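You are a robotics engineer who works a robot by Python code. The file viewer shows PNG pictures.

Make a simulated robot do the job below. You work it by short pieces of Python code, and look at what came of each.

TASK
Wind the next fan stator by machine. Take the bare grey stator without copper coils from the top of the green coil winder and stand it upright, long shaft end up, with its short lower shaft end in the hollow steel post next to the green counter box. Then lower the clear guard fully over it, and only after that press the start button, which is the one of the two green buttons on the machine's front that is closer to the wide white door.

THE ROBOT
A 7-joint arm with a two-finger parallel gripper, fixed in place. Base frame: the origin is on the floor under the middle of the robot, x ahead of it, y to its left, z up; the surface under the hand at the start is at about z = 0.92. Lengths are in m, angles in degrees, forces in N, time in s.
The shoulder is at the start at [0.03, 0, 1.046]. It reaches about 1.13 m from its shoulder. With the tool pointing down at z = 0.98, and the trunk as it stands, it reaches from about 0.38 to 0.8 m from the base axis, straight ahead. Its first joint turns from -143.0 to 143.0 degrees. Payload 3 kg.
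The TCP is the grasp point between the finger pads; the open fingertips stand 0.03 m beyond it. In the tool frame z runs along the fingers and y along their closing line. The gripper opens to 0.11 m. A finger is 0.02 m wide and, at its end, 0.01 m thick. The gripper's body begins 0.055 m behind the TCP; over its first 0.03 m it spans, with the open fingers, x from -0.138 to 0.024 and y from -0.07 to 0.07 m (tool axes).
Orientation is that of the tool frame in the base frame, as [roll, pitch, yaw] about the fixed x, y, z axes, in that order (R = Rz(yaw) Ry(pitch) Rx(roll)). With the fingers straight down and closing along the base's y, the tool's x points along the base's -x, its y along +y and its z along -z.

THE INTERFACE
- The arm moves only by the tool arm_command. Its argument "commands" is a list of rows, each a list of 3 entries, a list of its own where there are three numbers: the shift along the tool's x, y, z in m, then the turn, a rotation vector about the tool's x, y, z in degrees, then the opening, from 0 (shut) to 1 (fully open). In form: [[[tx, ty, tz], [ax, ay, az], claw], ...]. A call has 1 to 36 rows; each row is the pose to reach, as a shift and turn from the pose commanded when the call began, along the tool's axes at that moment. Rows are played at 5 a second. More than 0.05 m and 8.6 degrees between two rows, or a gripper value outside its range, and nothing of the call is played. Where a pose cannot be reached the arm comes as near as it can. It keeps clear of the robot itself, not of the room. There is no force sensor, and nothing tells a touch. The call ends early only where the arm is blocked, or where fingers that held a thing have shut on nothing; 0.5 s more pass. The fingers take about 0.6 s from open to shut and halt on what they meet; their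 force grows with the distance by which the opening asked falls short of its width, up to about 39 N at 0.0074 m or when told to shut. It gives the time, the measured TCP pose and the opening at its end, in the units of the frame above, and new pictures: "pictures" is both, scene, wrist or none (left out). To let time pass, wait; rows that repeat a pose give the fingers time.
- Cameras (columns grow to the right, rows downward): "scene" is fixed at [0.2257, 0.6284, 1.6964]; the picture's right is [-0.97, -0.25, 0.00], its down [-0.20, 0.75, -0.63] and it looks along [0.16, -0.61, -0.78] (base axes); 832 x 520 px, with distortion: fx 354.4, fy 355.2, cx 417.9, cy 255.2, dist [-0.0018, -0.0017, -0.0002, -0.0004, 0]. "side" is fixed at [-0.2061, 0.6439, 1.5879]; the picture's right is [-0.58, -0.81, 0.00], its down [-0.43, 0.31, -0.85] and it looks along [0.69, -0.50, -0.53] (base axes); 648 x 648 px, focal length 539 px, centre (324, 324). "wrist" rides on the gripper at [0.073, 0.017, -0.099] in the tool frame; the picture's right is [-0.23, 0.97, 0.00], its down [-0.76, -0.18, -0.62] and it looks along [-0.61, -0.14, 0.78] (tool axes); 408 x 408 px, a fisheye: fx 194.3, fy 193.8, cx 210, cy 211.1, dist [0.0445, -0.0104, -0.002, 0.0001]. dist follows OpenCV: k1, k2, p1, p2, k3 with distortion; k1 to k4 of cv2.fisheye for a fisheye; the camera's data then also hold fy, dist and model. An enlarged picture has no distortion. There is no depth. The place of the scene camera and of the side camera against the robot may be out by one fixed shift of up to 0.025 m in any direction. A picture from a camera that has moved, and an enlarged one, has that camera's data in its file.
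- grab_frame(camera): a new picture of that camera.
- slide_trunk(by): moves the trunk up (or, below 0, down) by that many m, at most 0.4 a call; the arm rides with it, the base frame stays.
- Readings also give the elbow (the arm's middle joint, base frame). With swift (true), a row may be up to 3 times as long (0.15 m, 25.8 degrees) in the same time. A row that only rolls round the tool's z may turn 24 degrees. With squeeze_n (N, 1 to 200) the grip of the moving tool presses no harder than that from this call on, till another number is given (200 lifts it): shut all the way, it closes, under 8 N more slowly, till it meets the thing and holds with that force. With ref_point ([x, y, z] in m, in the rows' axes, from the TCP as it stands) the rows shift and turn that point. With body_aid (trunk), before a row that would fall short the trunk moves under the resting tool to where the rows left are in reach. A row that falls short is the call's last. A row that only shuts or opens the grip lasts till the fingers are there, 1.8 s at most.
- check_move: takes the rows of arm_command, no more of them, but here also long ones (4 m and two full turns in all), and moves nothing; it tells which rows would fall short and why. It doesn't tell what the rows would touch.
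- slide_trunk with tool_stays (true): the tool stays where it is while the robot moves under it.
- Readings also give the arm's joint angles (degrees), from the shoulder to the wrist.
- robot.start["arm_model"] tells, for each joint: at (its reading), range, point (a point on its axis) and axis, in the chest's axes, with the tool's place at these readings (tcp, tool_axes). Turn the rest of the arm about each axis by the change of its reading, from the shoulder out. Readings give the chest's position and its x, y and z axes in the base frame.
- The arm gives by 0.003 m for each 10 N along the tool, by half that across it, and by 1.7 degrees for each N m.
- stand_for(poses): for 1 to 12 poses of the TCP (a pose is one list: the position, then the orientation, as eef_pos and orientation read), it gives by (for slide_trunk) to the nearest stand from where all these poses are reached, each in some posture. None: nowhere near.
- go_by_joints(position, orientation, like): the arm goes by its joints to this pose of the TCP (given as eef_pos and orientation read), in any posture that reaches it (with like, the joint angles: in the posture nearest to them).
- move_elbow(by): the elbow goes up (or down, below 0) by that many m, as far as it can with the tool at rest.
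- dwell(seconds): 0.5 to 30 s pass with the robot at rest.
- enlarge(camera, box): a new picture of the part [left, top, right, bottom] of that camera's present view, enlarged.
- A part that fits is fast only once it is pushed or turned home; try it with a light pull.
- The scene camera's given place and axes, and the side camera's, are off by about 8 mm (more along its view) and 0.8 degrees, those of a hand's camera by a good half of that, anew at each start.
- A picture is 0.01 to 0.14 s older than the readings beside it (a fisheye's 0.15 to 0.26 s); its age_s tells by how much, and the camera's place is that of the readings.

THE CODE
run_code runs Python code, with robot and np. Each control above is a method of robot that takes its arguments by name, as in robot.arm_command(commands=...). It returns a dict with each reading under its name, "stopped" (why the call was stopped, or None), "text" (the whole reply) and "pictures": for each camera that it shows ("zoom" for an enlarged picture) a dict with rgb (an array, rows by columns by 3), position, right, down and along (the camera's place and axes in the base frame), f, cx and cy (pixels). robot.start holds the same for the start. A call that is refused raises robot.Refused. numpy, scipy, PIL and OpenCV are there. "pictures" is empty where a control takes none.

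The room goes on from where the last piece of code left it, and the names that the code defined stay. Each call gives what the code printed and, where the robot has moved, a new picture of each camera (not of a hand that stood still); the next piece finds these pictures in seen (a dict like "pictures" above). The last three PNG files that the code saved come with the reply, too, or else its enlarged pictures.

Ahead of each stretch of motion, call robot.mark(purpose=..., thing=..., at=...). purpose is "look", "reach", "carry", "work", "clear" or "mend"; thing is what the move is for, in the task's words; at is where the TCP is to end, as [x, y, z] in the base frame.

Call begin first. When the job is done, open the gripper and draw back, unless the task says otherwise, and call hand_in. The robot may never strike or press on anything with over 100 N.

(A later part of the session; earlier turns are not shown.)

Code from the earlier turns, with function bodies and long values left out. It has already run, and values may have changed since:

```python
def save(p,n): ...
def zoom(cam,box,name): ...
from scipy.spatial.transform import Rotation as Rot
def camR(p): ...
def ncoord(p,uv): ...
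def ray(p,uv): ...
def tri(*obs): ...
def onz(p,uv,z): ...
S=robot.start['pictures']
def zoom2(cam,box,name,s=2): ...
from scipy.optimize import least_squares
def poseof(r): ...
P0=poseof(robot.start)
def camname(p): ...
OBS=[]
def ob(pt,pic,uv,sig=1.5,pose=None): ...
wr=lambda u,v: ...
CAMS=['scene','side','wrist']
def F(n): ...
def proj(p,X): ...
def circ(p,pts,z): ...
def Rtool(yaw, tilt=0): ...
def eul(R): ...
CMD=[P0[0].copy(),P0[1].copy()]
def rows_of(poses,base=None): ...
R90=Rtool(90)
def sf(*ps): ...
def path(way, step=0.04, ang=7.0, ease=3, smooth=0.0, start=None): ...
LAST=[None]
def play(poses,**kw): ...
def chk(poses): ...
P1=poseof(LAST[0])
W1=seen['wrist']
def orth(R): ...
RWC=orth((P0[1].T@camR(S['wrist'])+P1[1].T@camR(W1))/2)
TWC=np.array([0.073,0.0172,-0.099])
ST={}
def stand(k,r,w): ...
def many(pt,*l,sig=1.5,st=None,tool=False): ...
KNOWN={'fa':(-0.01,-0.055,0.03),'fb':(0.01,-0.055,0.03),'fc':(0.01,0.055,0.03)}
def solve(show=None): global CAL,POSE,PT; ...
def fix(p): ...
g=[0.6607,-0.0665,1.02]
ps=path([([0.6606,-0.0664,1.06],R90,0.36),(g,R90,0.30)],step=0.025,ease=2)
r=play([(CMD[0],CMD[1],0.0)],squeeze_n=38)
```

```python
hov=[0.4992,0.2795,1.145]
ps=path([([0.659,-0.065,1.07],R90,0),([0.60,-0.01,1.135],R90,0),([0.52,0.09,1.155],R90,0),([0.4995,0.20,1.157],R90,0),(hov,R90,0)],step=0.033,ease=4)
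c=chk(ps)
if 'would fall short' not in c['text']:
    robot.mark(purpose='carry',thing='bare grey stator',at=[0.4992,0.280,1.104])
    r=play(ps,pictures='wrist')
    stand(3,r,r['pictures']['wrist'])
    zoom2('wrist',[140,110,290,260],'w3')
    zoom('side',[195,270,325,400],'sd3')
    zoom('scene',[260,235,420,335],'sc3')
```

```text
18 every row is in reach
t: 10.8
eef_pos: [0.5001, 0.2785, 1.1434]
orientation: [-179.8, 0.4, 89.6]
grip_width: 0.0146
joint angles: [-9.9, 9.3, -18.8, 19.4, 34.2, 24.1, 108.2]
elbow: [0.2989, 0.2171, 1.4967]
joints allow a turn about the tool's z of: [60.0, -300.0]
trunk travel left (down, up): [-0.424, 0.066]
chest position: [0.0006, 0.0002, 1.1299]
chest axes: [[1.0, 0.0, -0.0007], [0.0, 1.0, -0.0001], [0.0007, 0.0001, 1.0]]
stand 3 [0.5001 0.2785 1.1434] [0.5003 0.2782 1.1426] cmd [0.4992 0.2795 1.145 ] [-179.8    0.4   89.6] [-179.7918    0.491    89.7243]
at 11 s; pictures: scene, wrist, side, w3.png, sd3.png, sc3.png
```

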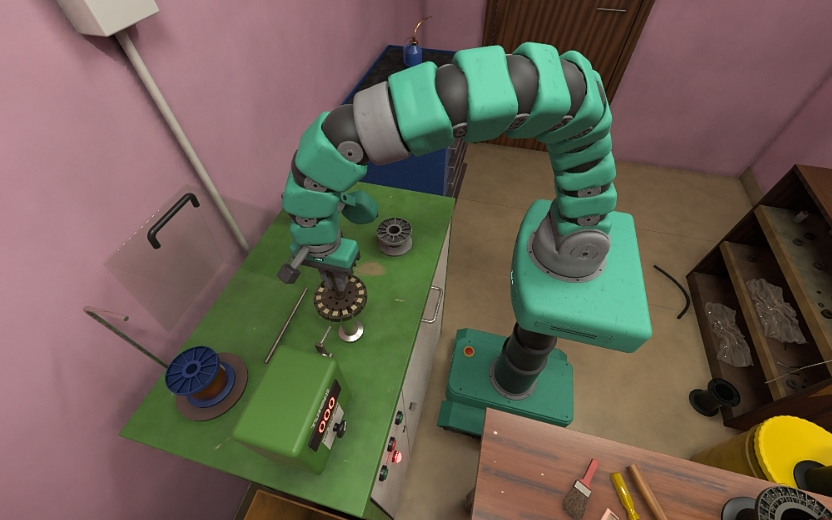

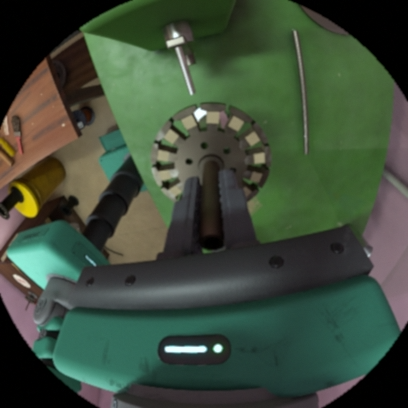

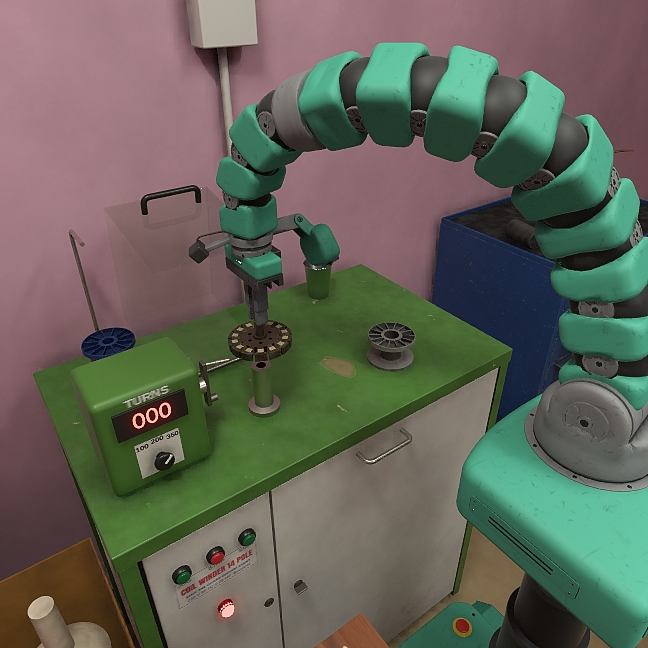

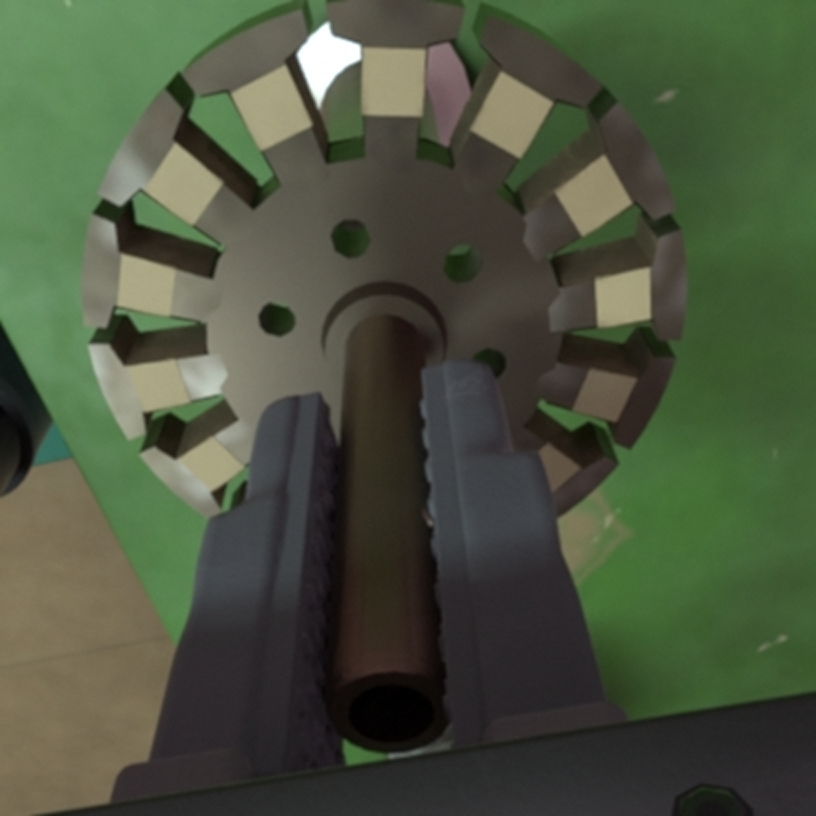

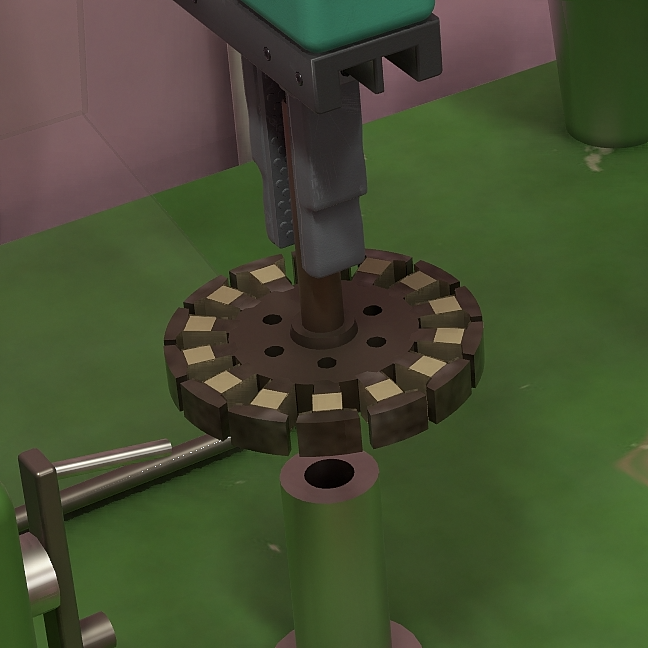

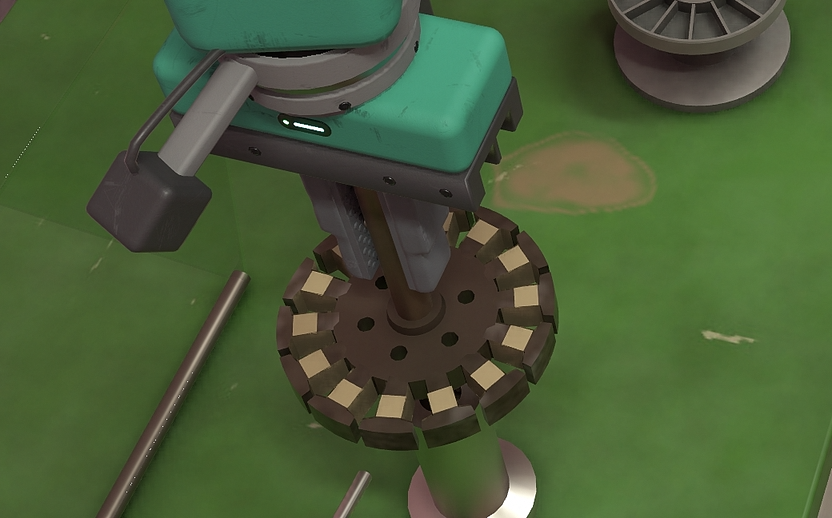

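```python
many('k1',('w3',(350.5,238.5)),('sd3',(274,351)),('sc3',(398.5,353)),st=3,tool=True,sig=1)
many('k2',('w3',(277,319.5)),('sd3',(327,362.5)),('sc3',(449.5,339)),st=3,tool=True,sig=1)
many('k3',('w3',(462.5,263)),('sd3',(272,319)),('sc3',(365.5,324.5)),st=3,tool=True,sig=1)
many('k4',('sd3',(376.5,342)),('sc3',(465.5,297)),st=3,tool=True,sig=1)
many('s2',('sc3',(254.5,150)),st=3,tool=True,sig=1)
many('s3',('sd3',(267,53.5)),('sc3',(389.5,180)),st=3,tool=True,sig=1)
many('s4',('sd3',(299.5,78)),('sc3',(446,192.5)),st=3,tool=True,sig=1)
many('led',('sc3',(286,122)),st=3,tool=True,sig=1)
many('post',('sd3',(329,473.5)),st=3,sig=1)
many('T_m4',('w3',(666,96.5)),st=3,sig=2)
solve(['post','fly','k1','k2','k3','k4','start'])
p3,R3=POSE[3]
kc=(PT['k3']+PT['k4'])/2; kc2=PT['k3']+PT['k2']-PT['k1']
print('disc centre in tool',kc,kc2)
o,d=ray(F('w3'),(391,712)); o=R3.T@(o-p3); d=R3.T@d; top=o+d*((kc[2]-0.0926)-o[2])/d[2]
print('top in tool',top)
ax=(kc-top)/np.linalg.norm(kc-top); bot=top+ax*0.13
print('axis world',R3@ax,'bottom world',p3+R3@bot,'post',PT['post'])
h=[tri((F('sd3'),a),(F('sc3'),b))[0] for a,b in [((274,351),(398.5,353)),((327,362.5),(449.5,339)),((272,319),(365.5,324.5)),((376.5,342),(465.5,297))]]
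print(np.array(h),(h[2]+h[3])/2, tri((F('post_sd'),(477.5,265)),(F('post_sc'),(590.5,182.5))))
```

```text
cost 12.140494864929597 table z 0.9187664297541455
scene [-0.0077 -0.0099 -0.009 ] [ 0.2949 -0.3066  0.1308]
side [ 0.0037 -0.0098 -0.0082] [-0.4353 -0.3998  0.159 ]
wrist [-0.0009 -0.0008  0.    ] [ 0.2676 -0.1637  0.378 ]
pose 0 [0.4076 0.0298 1.3893] [-179.9555    0.0608 -179.9941]
pose 1 [ 0.659  -0.0643  1.1096] [-179.9449   -0.1342   90.1942]
pose 2 [ 0.6611 -0.0657  1.0199] [-179.9044    0.3592   89.7422]
pose 3 [0.5003 0.2779 1.1432] [-179.7829    0.5086   89.6421]
post [0.4992 0.2806 1.0186] [0.0009 0.0009 0.001 ]
fly [0.499  0.341  1.0571] [0.0012 0.0011 0.0013]
k1 [ 0.0205 -0.0012  0.0638] [0.0006 0.0003 0.0009]
k2 [ 0.0091 -0.0183  0.064 ] [0.0006 0.0003 0.0008]
k3 [0.0115 0.0172 0.0638] [0.0006 0.0003 0.0009]
k4 [-0.0115 -0.0168  0.0644] [0.0008 0.0008 0.0012]
start [0.3358 0.4136 0.807 ] [0.0018 0.0017 0.0032]
[]
disc centre in tool [0.     0.0002 0.0641] [0.0001 0.     0.064 ]
top in tool [-0.001  -0.     -0.0285]
axis world [-0.0015  0.0021 -1.    ] bottom world [0.5002 0.2775 1.0417] post [0.4992 0.2806 1.0186]
[[0.4991 0.2979 1.0792]
 [0.4818 0.2866 1.0793]
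 [0.5172 0.2888 1.0793]
 [0.4832 0.266  1.0789]] [0.5002 0.2774 1.0791] (array([0.4994, 0.2805, 1.0185]), array([0.0001, 0.0001]))
at 11 s; pictures: none, as the robot has not moved
```

```python
t=CMD[0]+[-0.0009,0.0031,-0.019]
ps=[(CMD[0]+[-0.0005,0.0018,-0.007],R90,0),(CMD[0]+[-0.0009,0.0029,-0.015],R90,0),(t,R90,0)]
r=play(ps,pictures='wrist')
stand(4,r,r['pictures']['wrist'])
zoom('side',[205,295,313,403],'sd4')
zoom('scene',[275,260,414,347],'sc4')
for n in ['sd4','sc4']: print(n,[(k,proj(F(n),ST[4]['p']+ST[4]['R']@PT[k]).round(1)) for k in ['k1','k2','k3','k4']])
```

```text
t: 11.7
eef_pos: [0.502, 0.281, 1.1269]
orientation: [-179.9, 0.3, 89.7]
grip_width: 0.0146
joint angles: [-10.6, 9.7, -19.0, 19.8, 34.7, 23.1, 108.0]
elbow: [0.3016, 0.2198, 1.4871]
joints allow a turn about the tool's z of: [60.0, -310.0]
trunk travel left (down, up): [-0.424, 0.066]
chest position: [0.0006, -0.0004, 1.1305]
chest axes: [[1.0, 0.0, -0.0009], [0.0, 1.0, -0.0003], [0.0009, 0.0003, 1.0]]
stand 4 [0.502  0.281  1.1269] [0.5017 0.2816 1.1242] cmd [0.4983 0.2826 1.126 ] [-179.9    0.3   89.7] [-179.9418    0.3886   89.6202]
sd4 [('k1', array([261.1, 323.9])), ('k2', array([324.1, 338.4])), ('k3', array([258.3, 285.1])), ('k4', array([383.1, 313.4]))]
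sc4 [('k1', array([369.8, 290.9])), ('k2', array([427.4, 274.8])), ('k3', array([332.3, 258.1])), ('k4', array([445.7, 226.8]))]
at 12 s; pictures: scene, wrist, side, sd4.png, sc4.png
```

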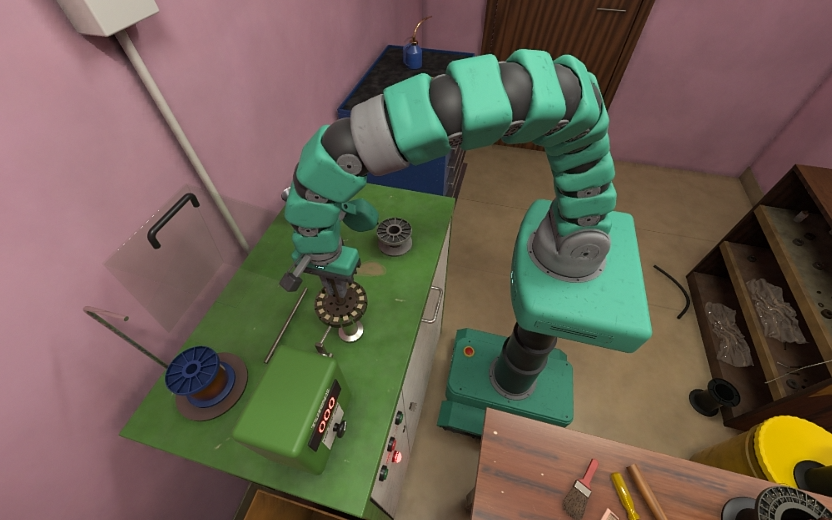

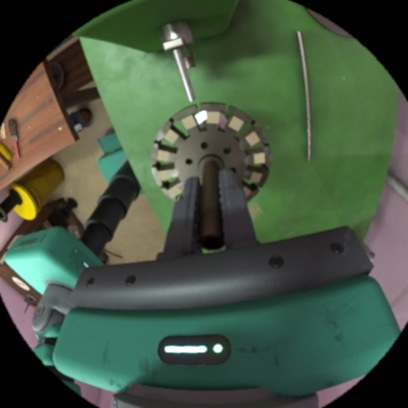

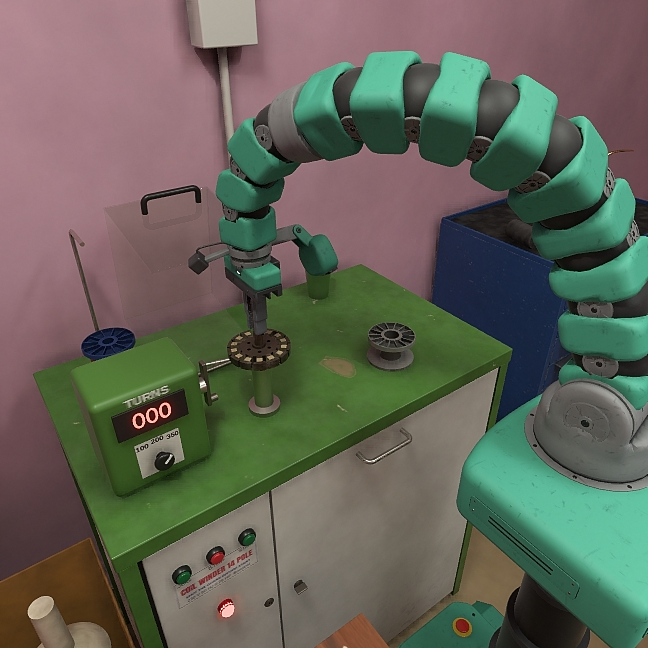

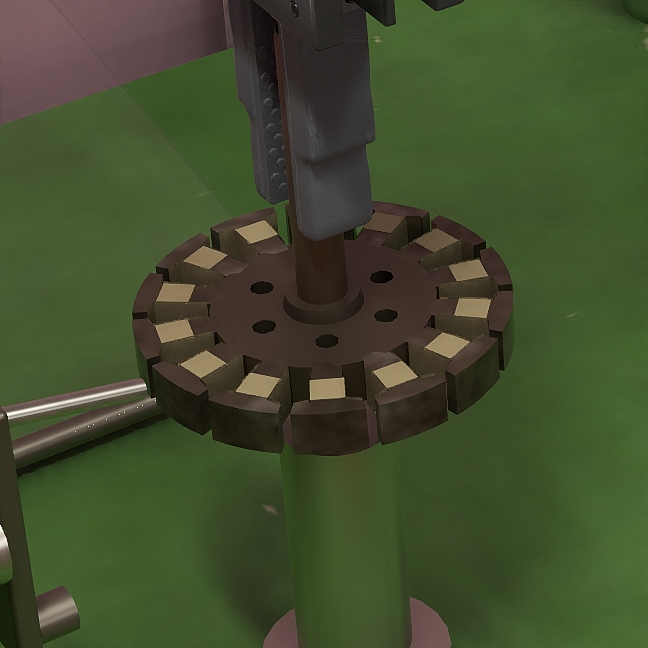

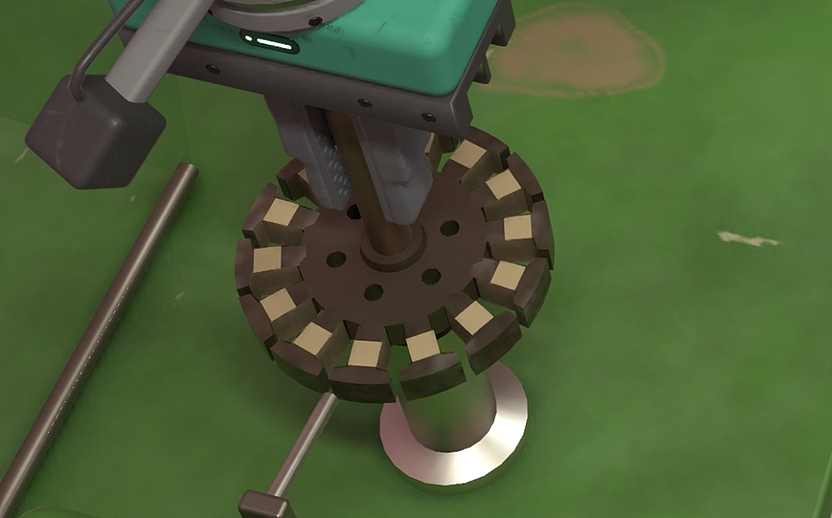

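```python
def disc(sd,sc,prs):
    h=np.array([tri((F(sd),a),(F(sc),b))[0] for a,b in prs]); c1=(h[2]+h[3])/2; c2=h[2]+h[1]-h[0]
    print(h); print('centre',c1,c2); return (2*c1+c2)/3
c4=disc('sd4','sc4',[((264,326.5),(374,292.5)),((327,341),(431.5,276.5)),((262,287.5),(336.5,259.5)),((386,315.5),(449.5,228.5))])
axw=ST[4]['R']@ax; print(axw); b4=c4+axw*0.0374; print('bottom',b4,'err',PT['post']-b4)
```

```text
[[0.4991 0.3015 1.0616]
 [0.4819 0.2903 1.0615]
 [0.5174 0.2922 1.0615]
 [0.4833 0.2697 1.0613]]
centre [0.5003 0.281  1.0614] [0.5003 0.2809 1.0614]
[ 0.0009  0.005  -1.    ]
bottom [0.5004 0.2811 1.024 ] err [-0.0011 -0.0006 -0.0054]
at 12 s; pictures: none, as the robot has not moved
```

```python
c0=CMD[0].copy()
ps=[(c0+[-0.0011,-0.0006,-z],R90,0) for z in (0.0015,0.004,0.007,0.010,0.013)]
r=play(ps,pictures='wrist')
stand(5,r,r['pictures']['wrist'])
zoom('side',[205,295,313,403],'sd5')
zoom('scene',[275,260,414,347],'sc5')
zoom2('wrist',[140,110,290,260],'w5')
for n in ['sd5','sc5']: print(n,[(k,proj(F(n),ST[5]['p']+ST[5]['R']@PT[k]).round(1)) for k in ['k1','k2','k3','k4']])
```

```text
t: 13.0
eef_pos: [0.5005, 0.2808, 1.1124]
orientation: [-179.8, 0.3, 89.7]
grip_width: 0.0146
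joint angles: [-11.2, 10.0, -19.0, 20.3, 35.1, 22.5, 107.6]
elbow: [0.3083, 0.22, 1.4798]
joints allow a turn about the tool's z of: [70.0, -310.0]
trunk travel left (down, up): [-0.424, 0.066]
chest position: [0.0007, -0.0005, 1.1305]
chest axes: [[1.0, 0.0, -0.001], [0.0, 1.0, -0.0002], [0.001, 0.0002, 1.0]]
stand 5 [0.5005 0.2808 1.1124] [0.4993 0.2822 1.1119] cmd [0.4972 0.282  1.113 ] [-179.8    0.3   89.7] [-179.858     0.3934   89.7945]
sd5 [('k1', array([267.7, 364.8])), ('k2', array([330.5, 379.3])), ('k3', array([264.8, 325.6])), ('k4', array([389., 354.]))]
sc5 [('k1', array([381.9, 311.9])), ('k2', array([438.7, 295.8])), ('k3', array([344.7, 279.4])), ('k4', array([456.5, 248. ]))]
at 13 s; pictures: scene, wrist, side, sd5.png, sc5.png, w5.png
```

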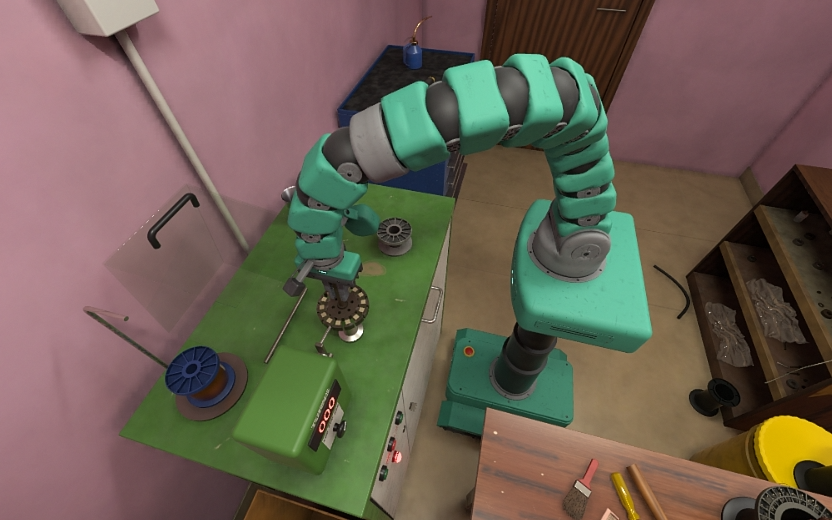

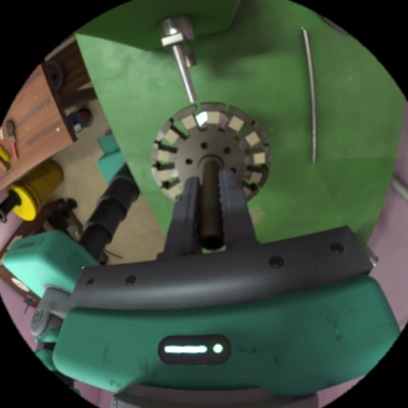

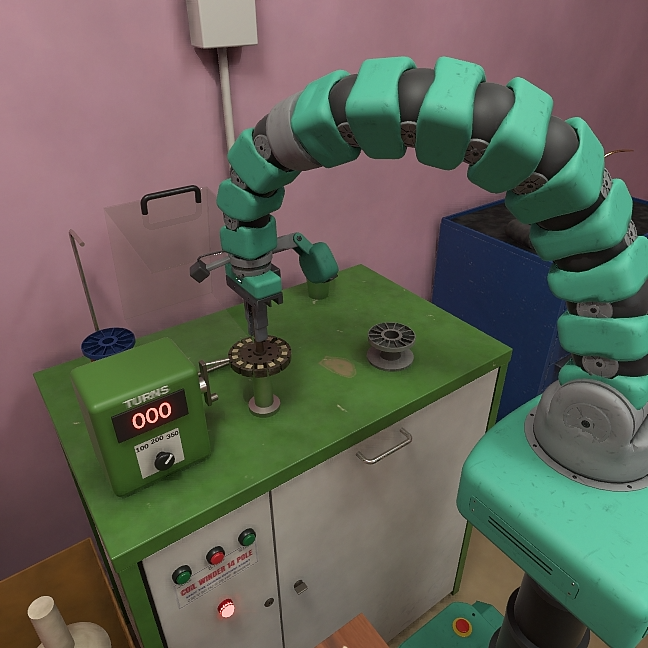

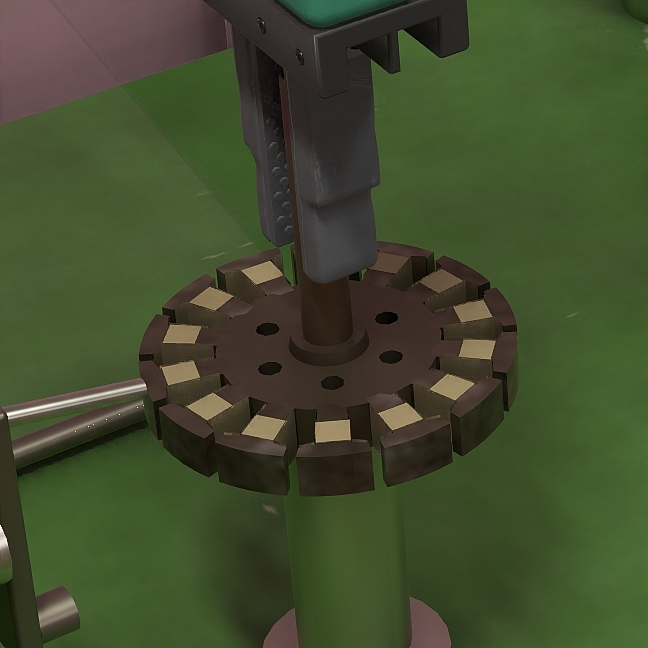

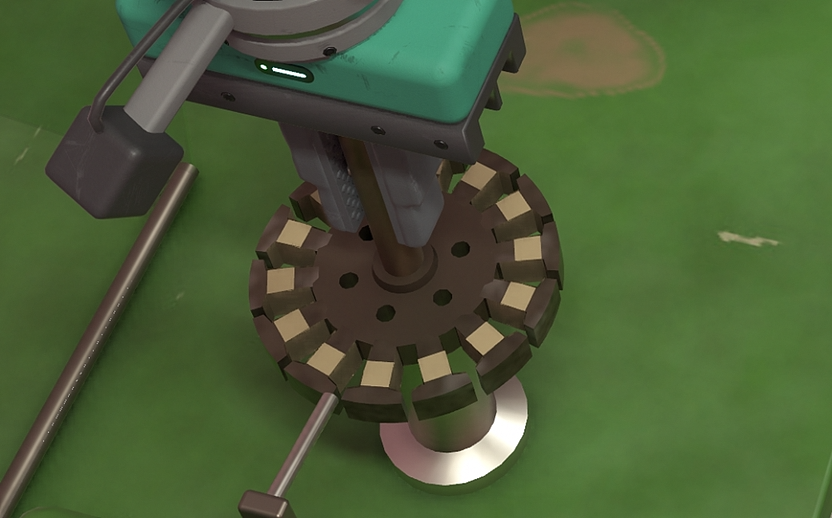

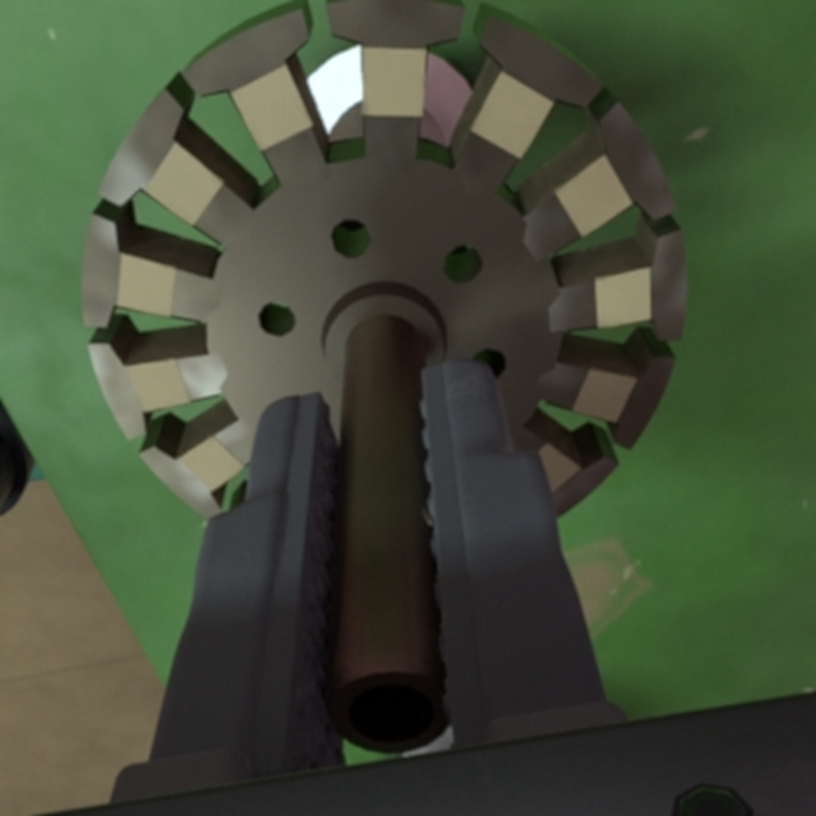

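```python
c5=disc('sd5','sc5',[((270,368.5),(386,313.5)),((332.5,383),(443,297.5)),((267.5,329),(349,280.5)),((391,357),(460.5,249.5))])
print('bottom',c5+[0,0,-0.0374],'post',PT['post'])
c0=CMD[0].copy()
ps=[(c0+[0,0,-z],R90,0) for z in (0.004,0.008,0.012,0.015,0.017)]
r=play(ps,pictures='wrist')
stand(6,r,r['pictures']['wrist'])
zoom('side',[205,295,313,403],'sd6')
zoom('scene',[275,260,414,347],'sc6')
zoom2('wrist',[140,110,290,260],'w6')
for n in ['sd6','sc6']: print(n,[(k,proj(F(n),ST[6]['p']+ST[6]['R']@PT[k]).round(1)) for k in ['k1','k2','k3','k4']])
```

```text
[[0.4971 0.3017 1.0478]
 [0.4798 0.2905 1.048 ]
 [0.5154 0.2925 1.0479]
 [0.4812 0.27   1.0479]]
centre [0.4983 0.2812 1.0479] [0.4981 0.2813 1.048 ]
bottom [0.4982 0.2812 1.0105] post [0.4992 0.2806 1.0186]
t: 14.2
eef_pos: [0.4985, 0.281, 1.0974]
orientation: [-179.9, 0.3, 89.7]
grip_width: 0.0146
joint angles: [-11.9, 10.3, -19.0, 20.8, 35.5, 21.5, 107.0]
elbow: [0.3082, 0.2273, 1.4714]
joints allow a turn about the tool's z of: [70.0, -310.0]
trunk travel left (down, up): [-0.424, 0.066]
chest position: [0.0003, -0.0005, 1.1306]
chest axes: [[1.0, 0.0, -0.0006], [0.0, 1.0, -0.0002], [0.0006, 0.0002, 1.0]]
stand 6 [0.4985 0.281  1.0974] [0.4986 0.2811 1.0963] cmd [0.4972 0.282  1.096 ] [-179.9    0.3   89.7] [179.9989   0.3729  89.6495]
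sd6 [('k1', array([275.2, 408.4])), ('k2', array([337.4, 423.2])), ('k3', array([272.2, 368.7])), ('k4', array([395.4, 397.7]))]
sc6 [('k1', array([393., 333.])), ('k2', array([448.9, 317.2])), ('k3', array([356.3, 300.7])), ('k4', array([466.3, 269.8]))]
at 14 s; pictures: scene, wrist, side, sd6.png, sc6.png, w6.png
```

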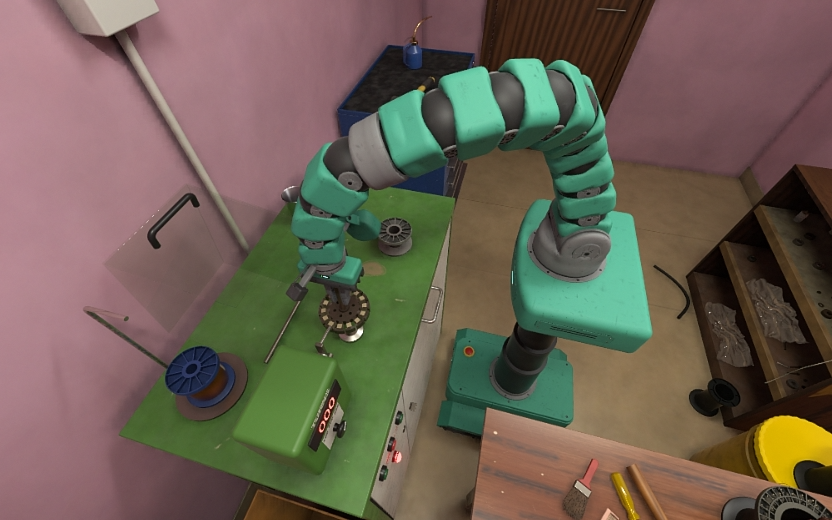

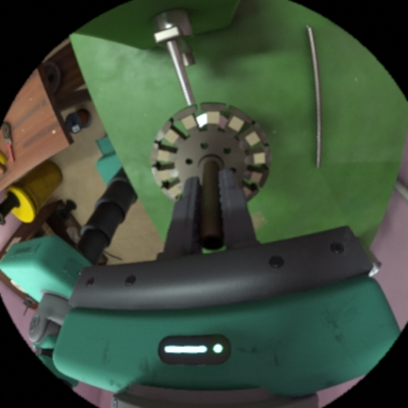

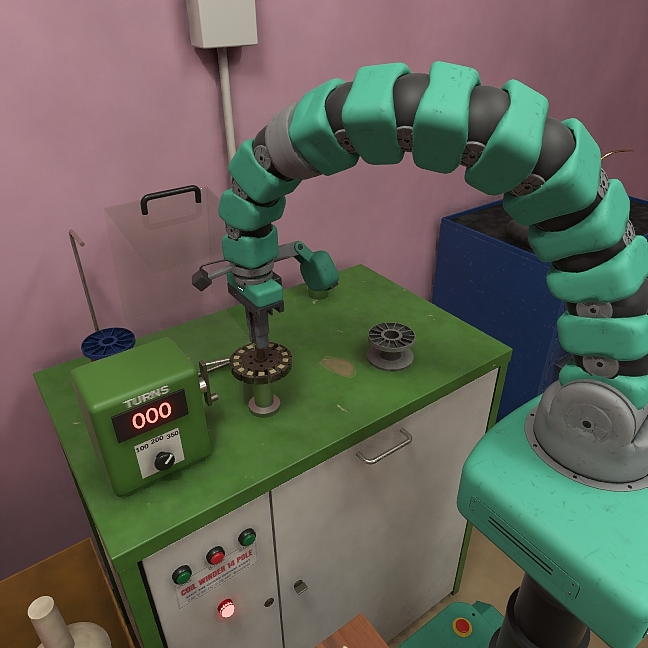

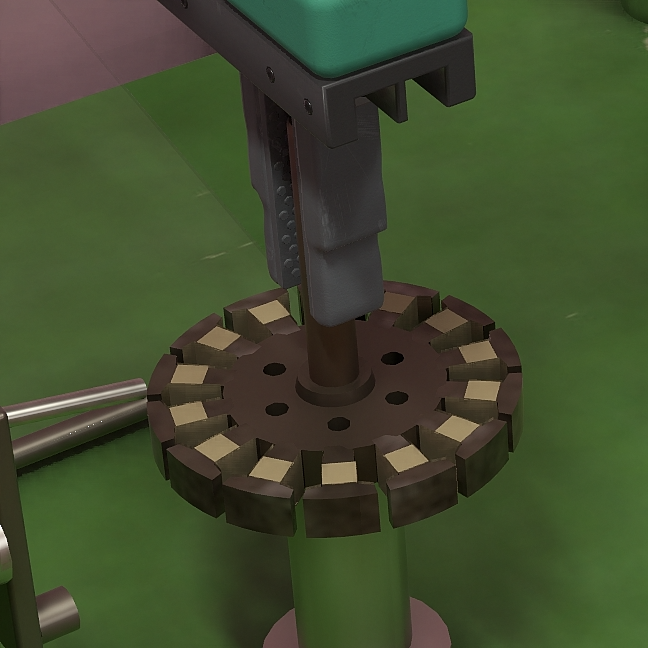

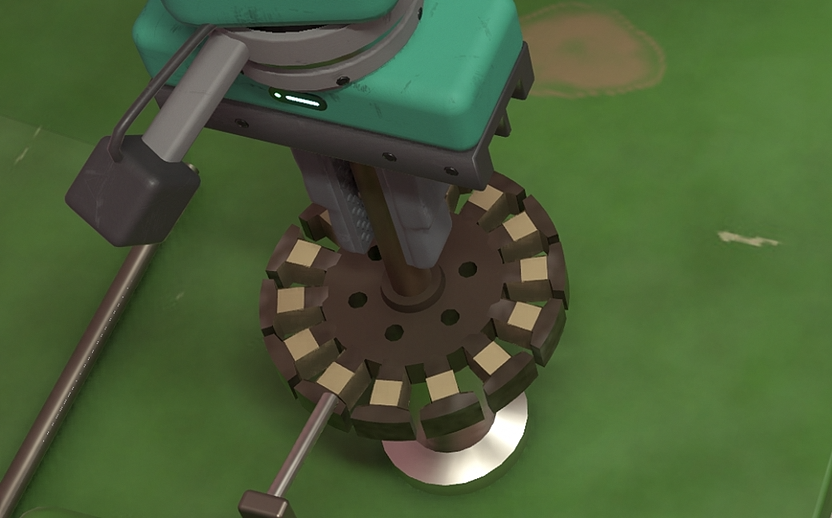

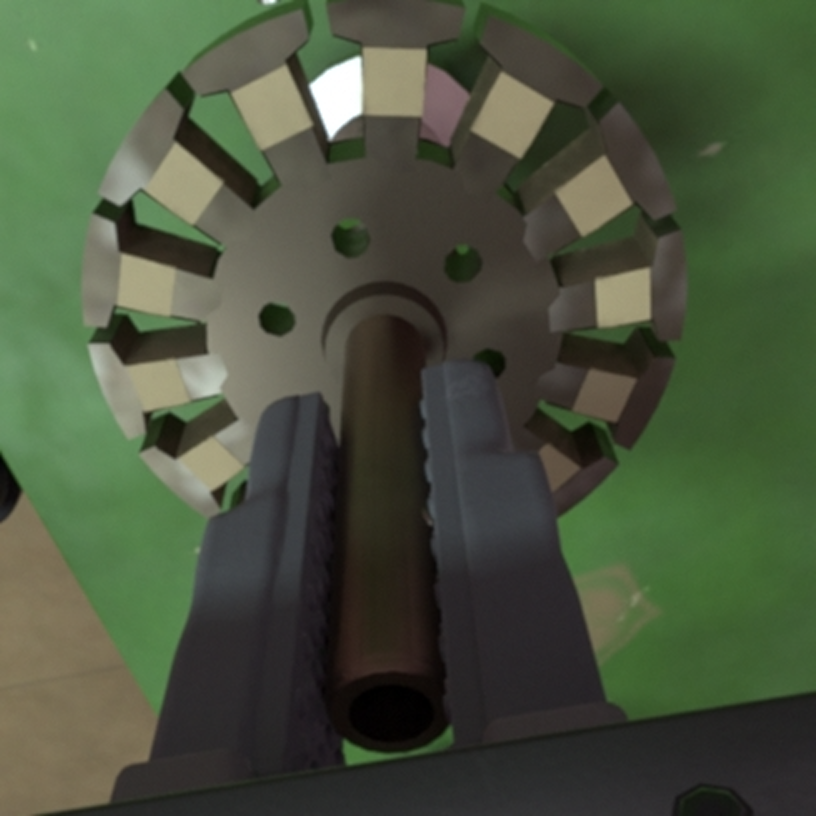

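```python
c6=disc('sd6','sc6',[((276.5,409),(394.5,333)),((338.5,424),(450,317.5)),((274,369.5),(358,300.5)),((397,398),(467.5,269.5))])
print('moved',c6-c5,'disc top over post',c6[2]-PT['post'][2])
# core thickness from the near tooth
pf=onz(F('sd6'),(342,500),c6[2]); o,d=ray(F('sd6'),(343,537)); tt=np.linalg.norm(pf[:2]-o[:2])/np.linalg.norm(d[:2]); print('core bottom z',(o+tt*d)[2],'post top',PT['post'][2])
zoom('side',[95,160,215,280],'hd_sd')
zoom('scene',[95,175,255,275],'hd_sc')
for k in ['hingeL','hingeR','gA','gB','gC','hf1','hf2']: print(k,PT[k])
```

```text
[[0.4969 0.301  1.0329]
 [0.4799 0.2898 1.0327]
 [0.5152 0.2917 1.0328]
 [0.4812 0.269  1.0324]]
centre [0.4982 0.2804 1.0326] [0.4982 0.2805 1.0326]
moved [-0.     -0.0008 -0.0153] disc top over post 0.013954564230631794
core bottom z 1.0192638217381589 post top 1.0186279223801606
hingeL [0.6585 0.4067 0.9286]
hingeR [0.6584 0.1956 0.9274]
gA [0.8394 0.4125 1.2445]
gB [0.8386 0.1979 1.2438]
gC [0.6073 0.4111 1.1997]
hf1 [0.79   0.3507 1.2337]
hf2 [0.7914 0.2403 1.2332]
at 14 s; pictures: hd_sd.png, hd_sc.png
```

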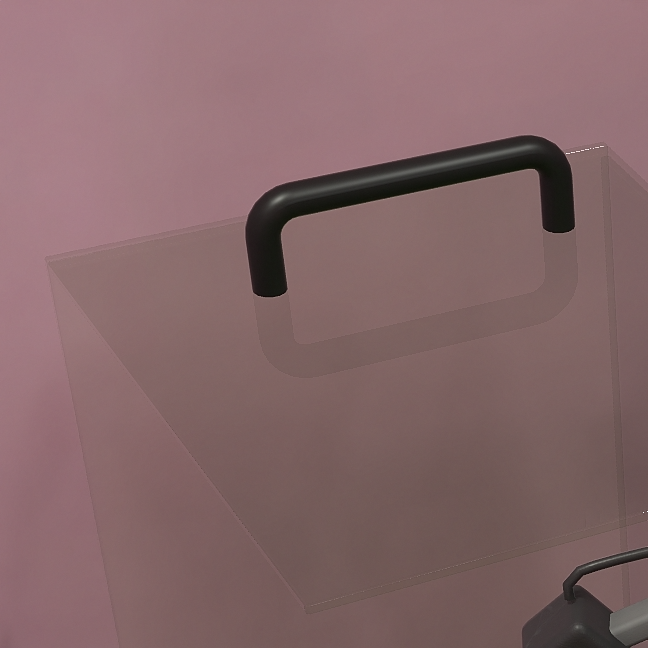

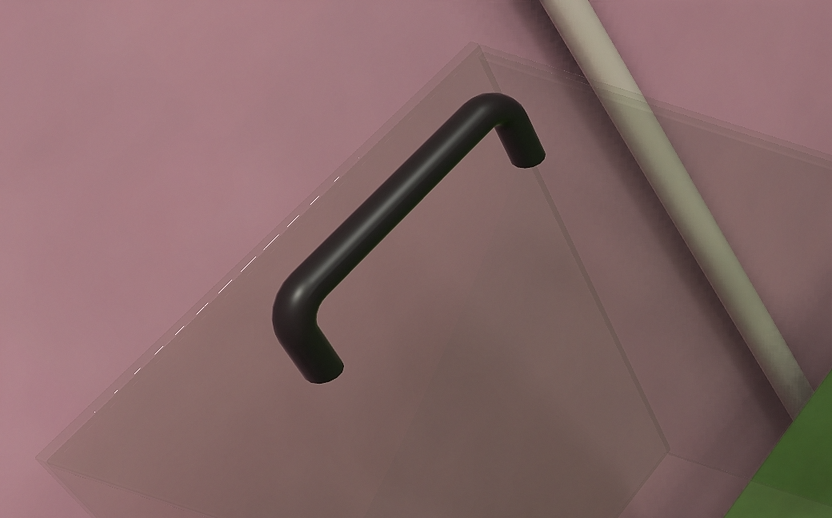

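```python
def yline(*views):
    A=[];b=[]
    for p,uvs in views:
        for uv in uvs:
            o,d=ray(p,uv); n=np.array([d[2],-d[0]]); n/=np.linalg.norm(n); A.append(n); b.append(n@o[[0,2]])
    A=np.array(A);b=np.array(b); s=np.linalg.lstsq(A,b,rcond=None)[0]; return s,A@s-b
print(yline((F('hd_sd'),[(300,197.5),(520,153)]),(F('hd_sc'),[(320,272),(470,126)])))
print(tri((F('hd_sd'),(269.5,291)),(F('hd_sc'),(324,371))),tri((F('hd_sd'),(558,228)),(F('hd_sc'),(528.5,158))))
print('corners',tri((F('hd_sd'),(46,256)),(F('hd_sc'),(35,458))),tri((F('hd_sd'),(607,146)),(F('hd_sc'),(474,42))))
H=np.array([0.6585,0.928]); B=np.array([0.783,1.269]); YB=0.295
def barat(a):
    v=B-H; c,s=np.cos(np.radians(a)),np.sin(np.radians(a)); return np.array([H[0]+c*v[0]-s*v[1],YB,H[1]+s*v[0]+c*v[1]])
def hpose(a,tilt,g,depth=0.012):
    R=Rtool(90,tilt); return (barat(a)-depth*R[:,2],R,g)
print(barat(79.3))
for t0,t1 in [(30,40),(35,40),(40,40),(40,45),(35,35),(45,45)]:
    seq=[([0.497,0.282,1.17],R90,.3),([0.53,0.285,1.29],Rtool(90,12),.3),hpose(0,t0,.4,0.07),hpose(0,t0,.4)]+[hpose(a,t0+(t1-t0)*a/80,0) for a in range(10,90,10)]+[hpose(80,t1,.3,0.05)]
    print(t0,t1,robot.check_move(commands=rows_of(seq))['text'])
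```

```text
(array([0.7844, 1.2655]), array([ 0.    , -0.    ,  0.0003, -0.0003]))
(array([0.7909, 0.3509, 1.2328]), array([0.0001, 0.0001])) (array([0.7907, 0.2409, 1.2329]), array([0.0002, 0.0002]))
corners (array([0.8438, 0.4115, 1.2431]), array([0.0004, 0.0004])) (array([0.8458, 0.1942, 1.2406]), array([0.0001, 0.0001]))
[0.3465 0.295  1.1136]
30 40 every row is in reach
35 40 every row is in reach
40 40 every row is in reach
40 45 would fall short: row 12, 13 (row 12: joint 4 at its end (1 is at the shoulder); short by 0.017 m and 0.0 degrees; the last pose is in reach with the trunk moved by -0.05 m; with body_aid the robot looks for a place from which the rows are in reach)
35 35 every row is in reach
45 45 would fall short: row 12, 13 (row 12: joint 4 at its end (1 is at the shoulder); short by 0.017 m and 0.0 degrees; the last pose is in reach with the trunk moved by -0.05 m; with body_aid the robot looks for a place from which the rows are in reach)
at 14 s; pictures: scene, wrist, side
```

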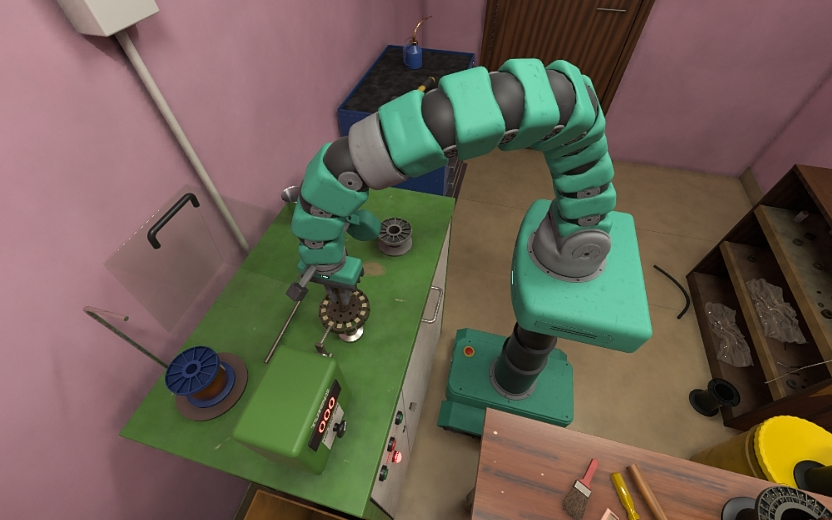

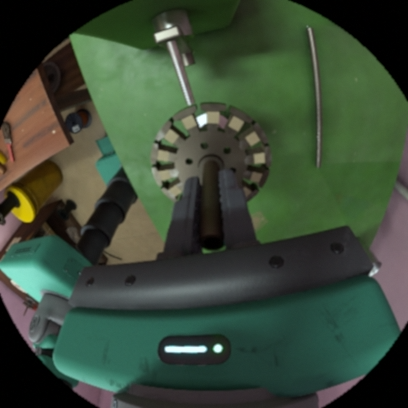

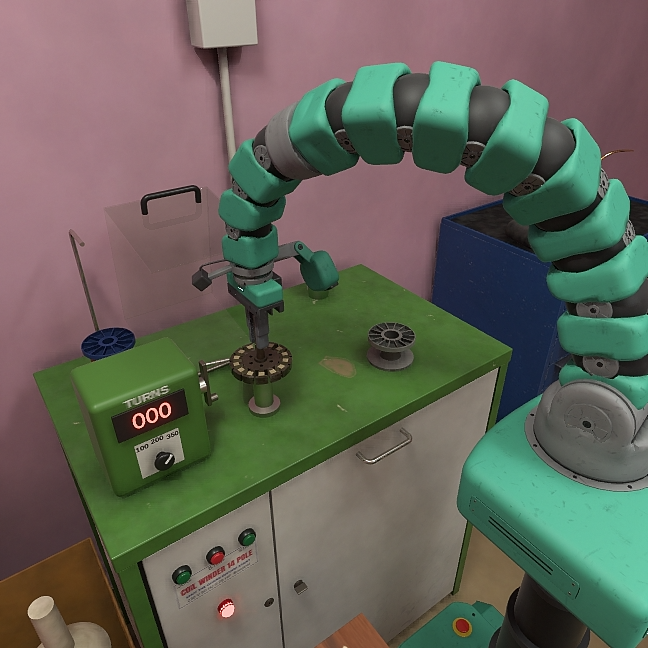

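```python
B=np.array([0.7844,1.2655]); YB=0.296
c0=CMD[0].copy()
robot.mark(purpose='clear',thing='bare grey stator',at=[0.498,0.281,1.175])
ps=[(c0,R90,0.33)]+path([(c0+[0,0,0.08],R90,0.33)],step=0.03,ease=2,start=(c0,R90,0.33))
r=play(ps)
if r['stopped'] is None and r['grip_width']>0.03:
    ps=path([([0.52,0.285,1.27],Rtool(90,9),.36),([0.62,0.291,1.328],Rtool(90,24),.36),hpose(0,33,.36,0.062)],step=0.036,ease=3)
    c=chk(ps)
    if 'would fall short' not in c['text']:
        robot.mark(purpose='reach',thing='clear guard handle',at=[float(v) for v in hpose(0,33,0)[0]])
        r=play(ps,pictures='wrist'); stand(7,r,r['pictures']['wrist'])
        zoom2('wrist',[130,80,310,260],'w7')
        zoom('side',[120,115,250,245],'sd7')
        zoom('scene',[95,140,275,253],'sc7')
        for n in ['sd7','sc7']: print(n,[(k,proj(F(n),ST[7]['p']+ST[7]['R']@PT[k]).round(1)) for k in ['s1','s2','s3','s4','led']])
        print([proj(F('w7'),[B[0],y,B[1]]).round(1) for y in (0.26,0.296,0.33)])
```

```text
t: 15.9
eef_pos: [0.4993, 0.2799, 1.1762]
orientation: [-179.9, 0.3, 89.7]
grip_width: 0.0365
joint angles: [-8.9, 8.8, -18.5, 18.3, 33.4, 25.8, 109.5]
elbow: [0.2905, 0.2114, 1.5126]
joints allow a turn about the tool's z of: [60.0, -300.0]
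trunk travel left (down, up): [-0.424, 0.066]
chest position: [0.0003, -0.0006, 1.1305]
chest axes: [[1.0, 0.0, -0.0006], [0.0, 1.0, -0.0001], [0.0006, 0.0001, 1.0]]
12 every row is in reach
t: 18.9
eef_pos: [0.7529, 0.2929, 1.314]
orientation: [147.3, 0.3, 89.7]
grip_width: 0.0392
joint angles: [1.8, 20.1, -17.1, -1.3, -1.2, 30.9, 122.6]
elbow: [0.4305, 0.1713, 1.451]
joints allow a turn about the tool's z of: [50.0, -290.0]
trunk travel left (down, up): [-0.424, 0.066]
chest position: [0.0004, -0.0007, 1.1309]
chest axes: [[1.0, 0.0, -0.0007], [0.0, 1.0, 0.0], [0.0007, 0.0, 1.0]]
stand 7 [0.7529 0.2929 1.314 ] [0.7528 0.294  1.316 ] cmd [0.7506 0.296  1.3175] [147.3   0.3  89.7] [147.3393   0.4774  89.6477]
sd7 [('s1', array([168.7,  60.5])), ('s2', array([192.5, 102.9])), ('s3', array([251.7, 208.8])), ('s4', array([276.8, 253.4])), ('led', array([214.1,  89. ]))]
sc7 [('s1', array([163.5, 106. ])), ('s2', array([230. , 142.7])), ('s3', array([386. , 229.5])), ('s4', array([447.9, 263.7])), ('led', array([283. , 134.2]))]
[array([385.1, 565.7]), array([354.1, 447.4]), array([316.4, 303.5])]
at 19 s; pictures: scene, wrist, side, w7.png, sd7.png, sc7.png
```

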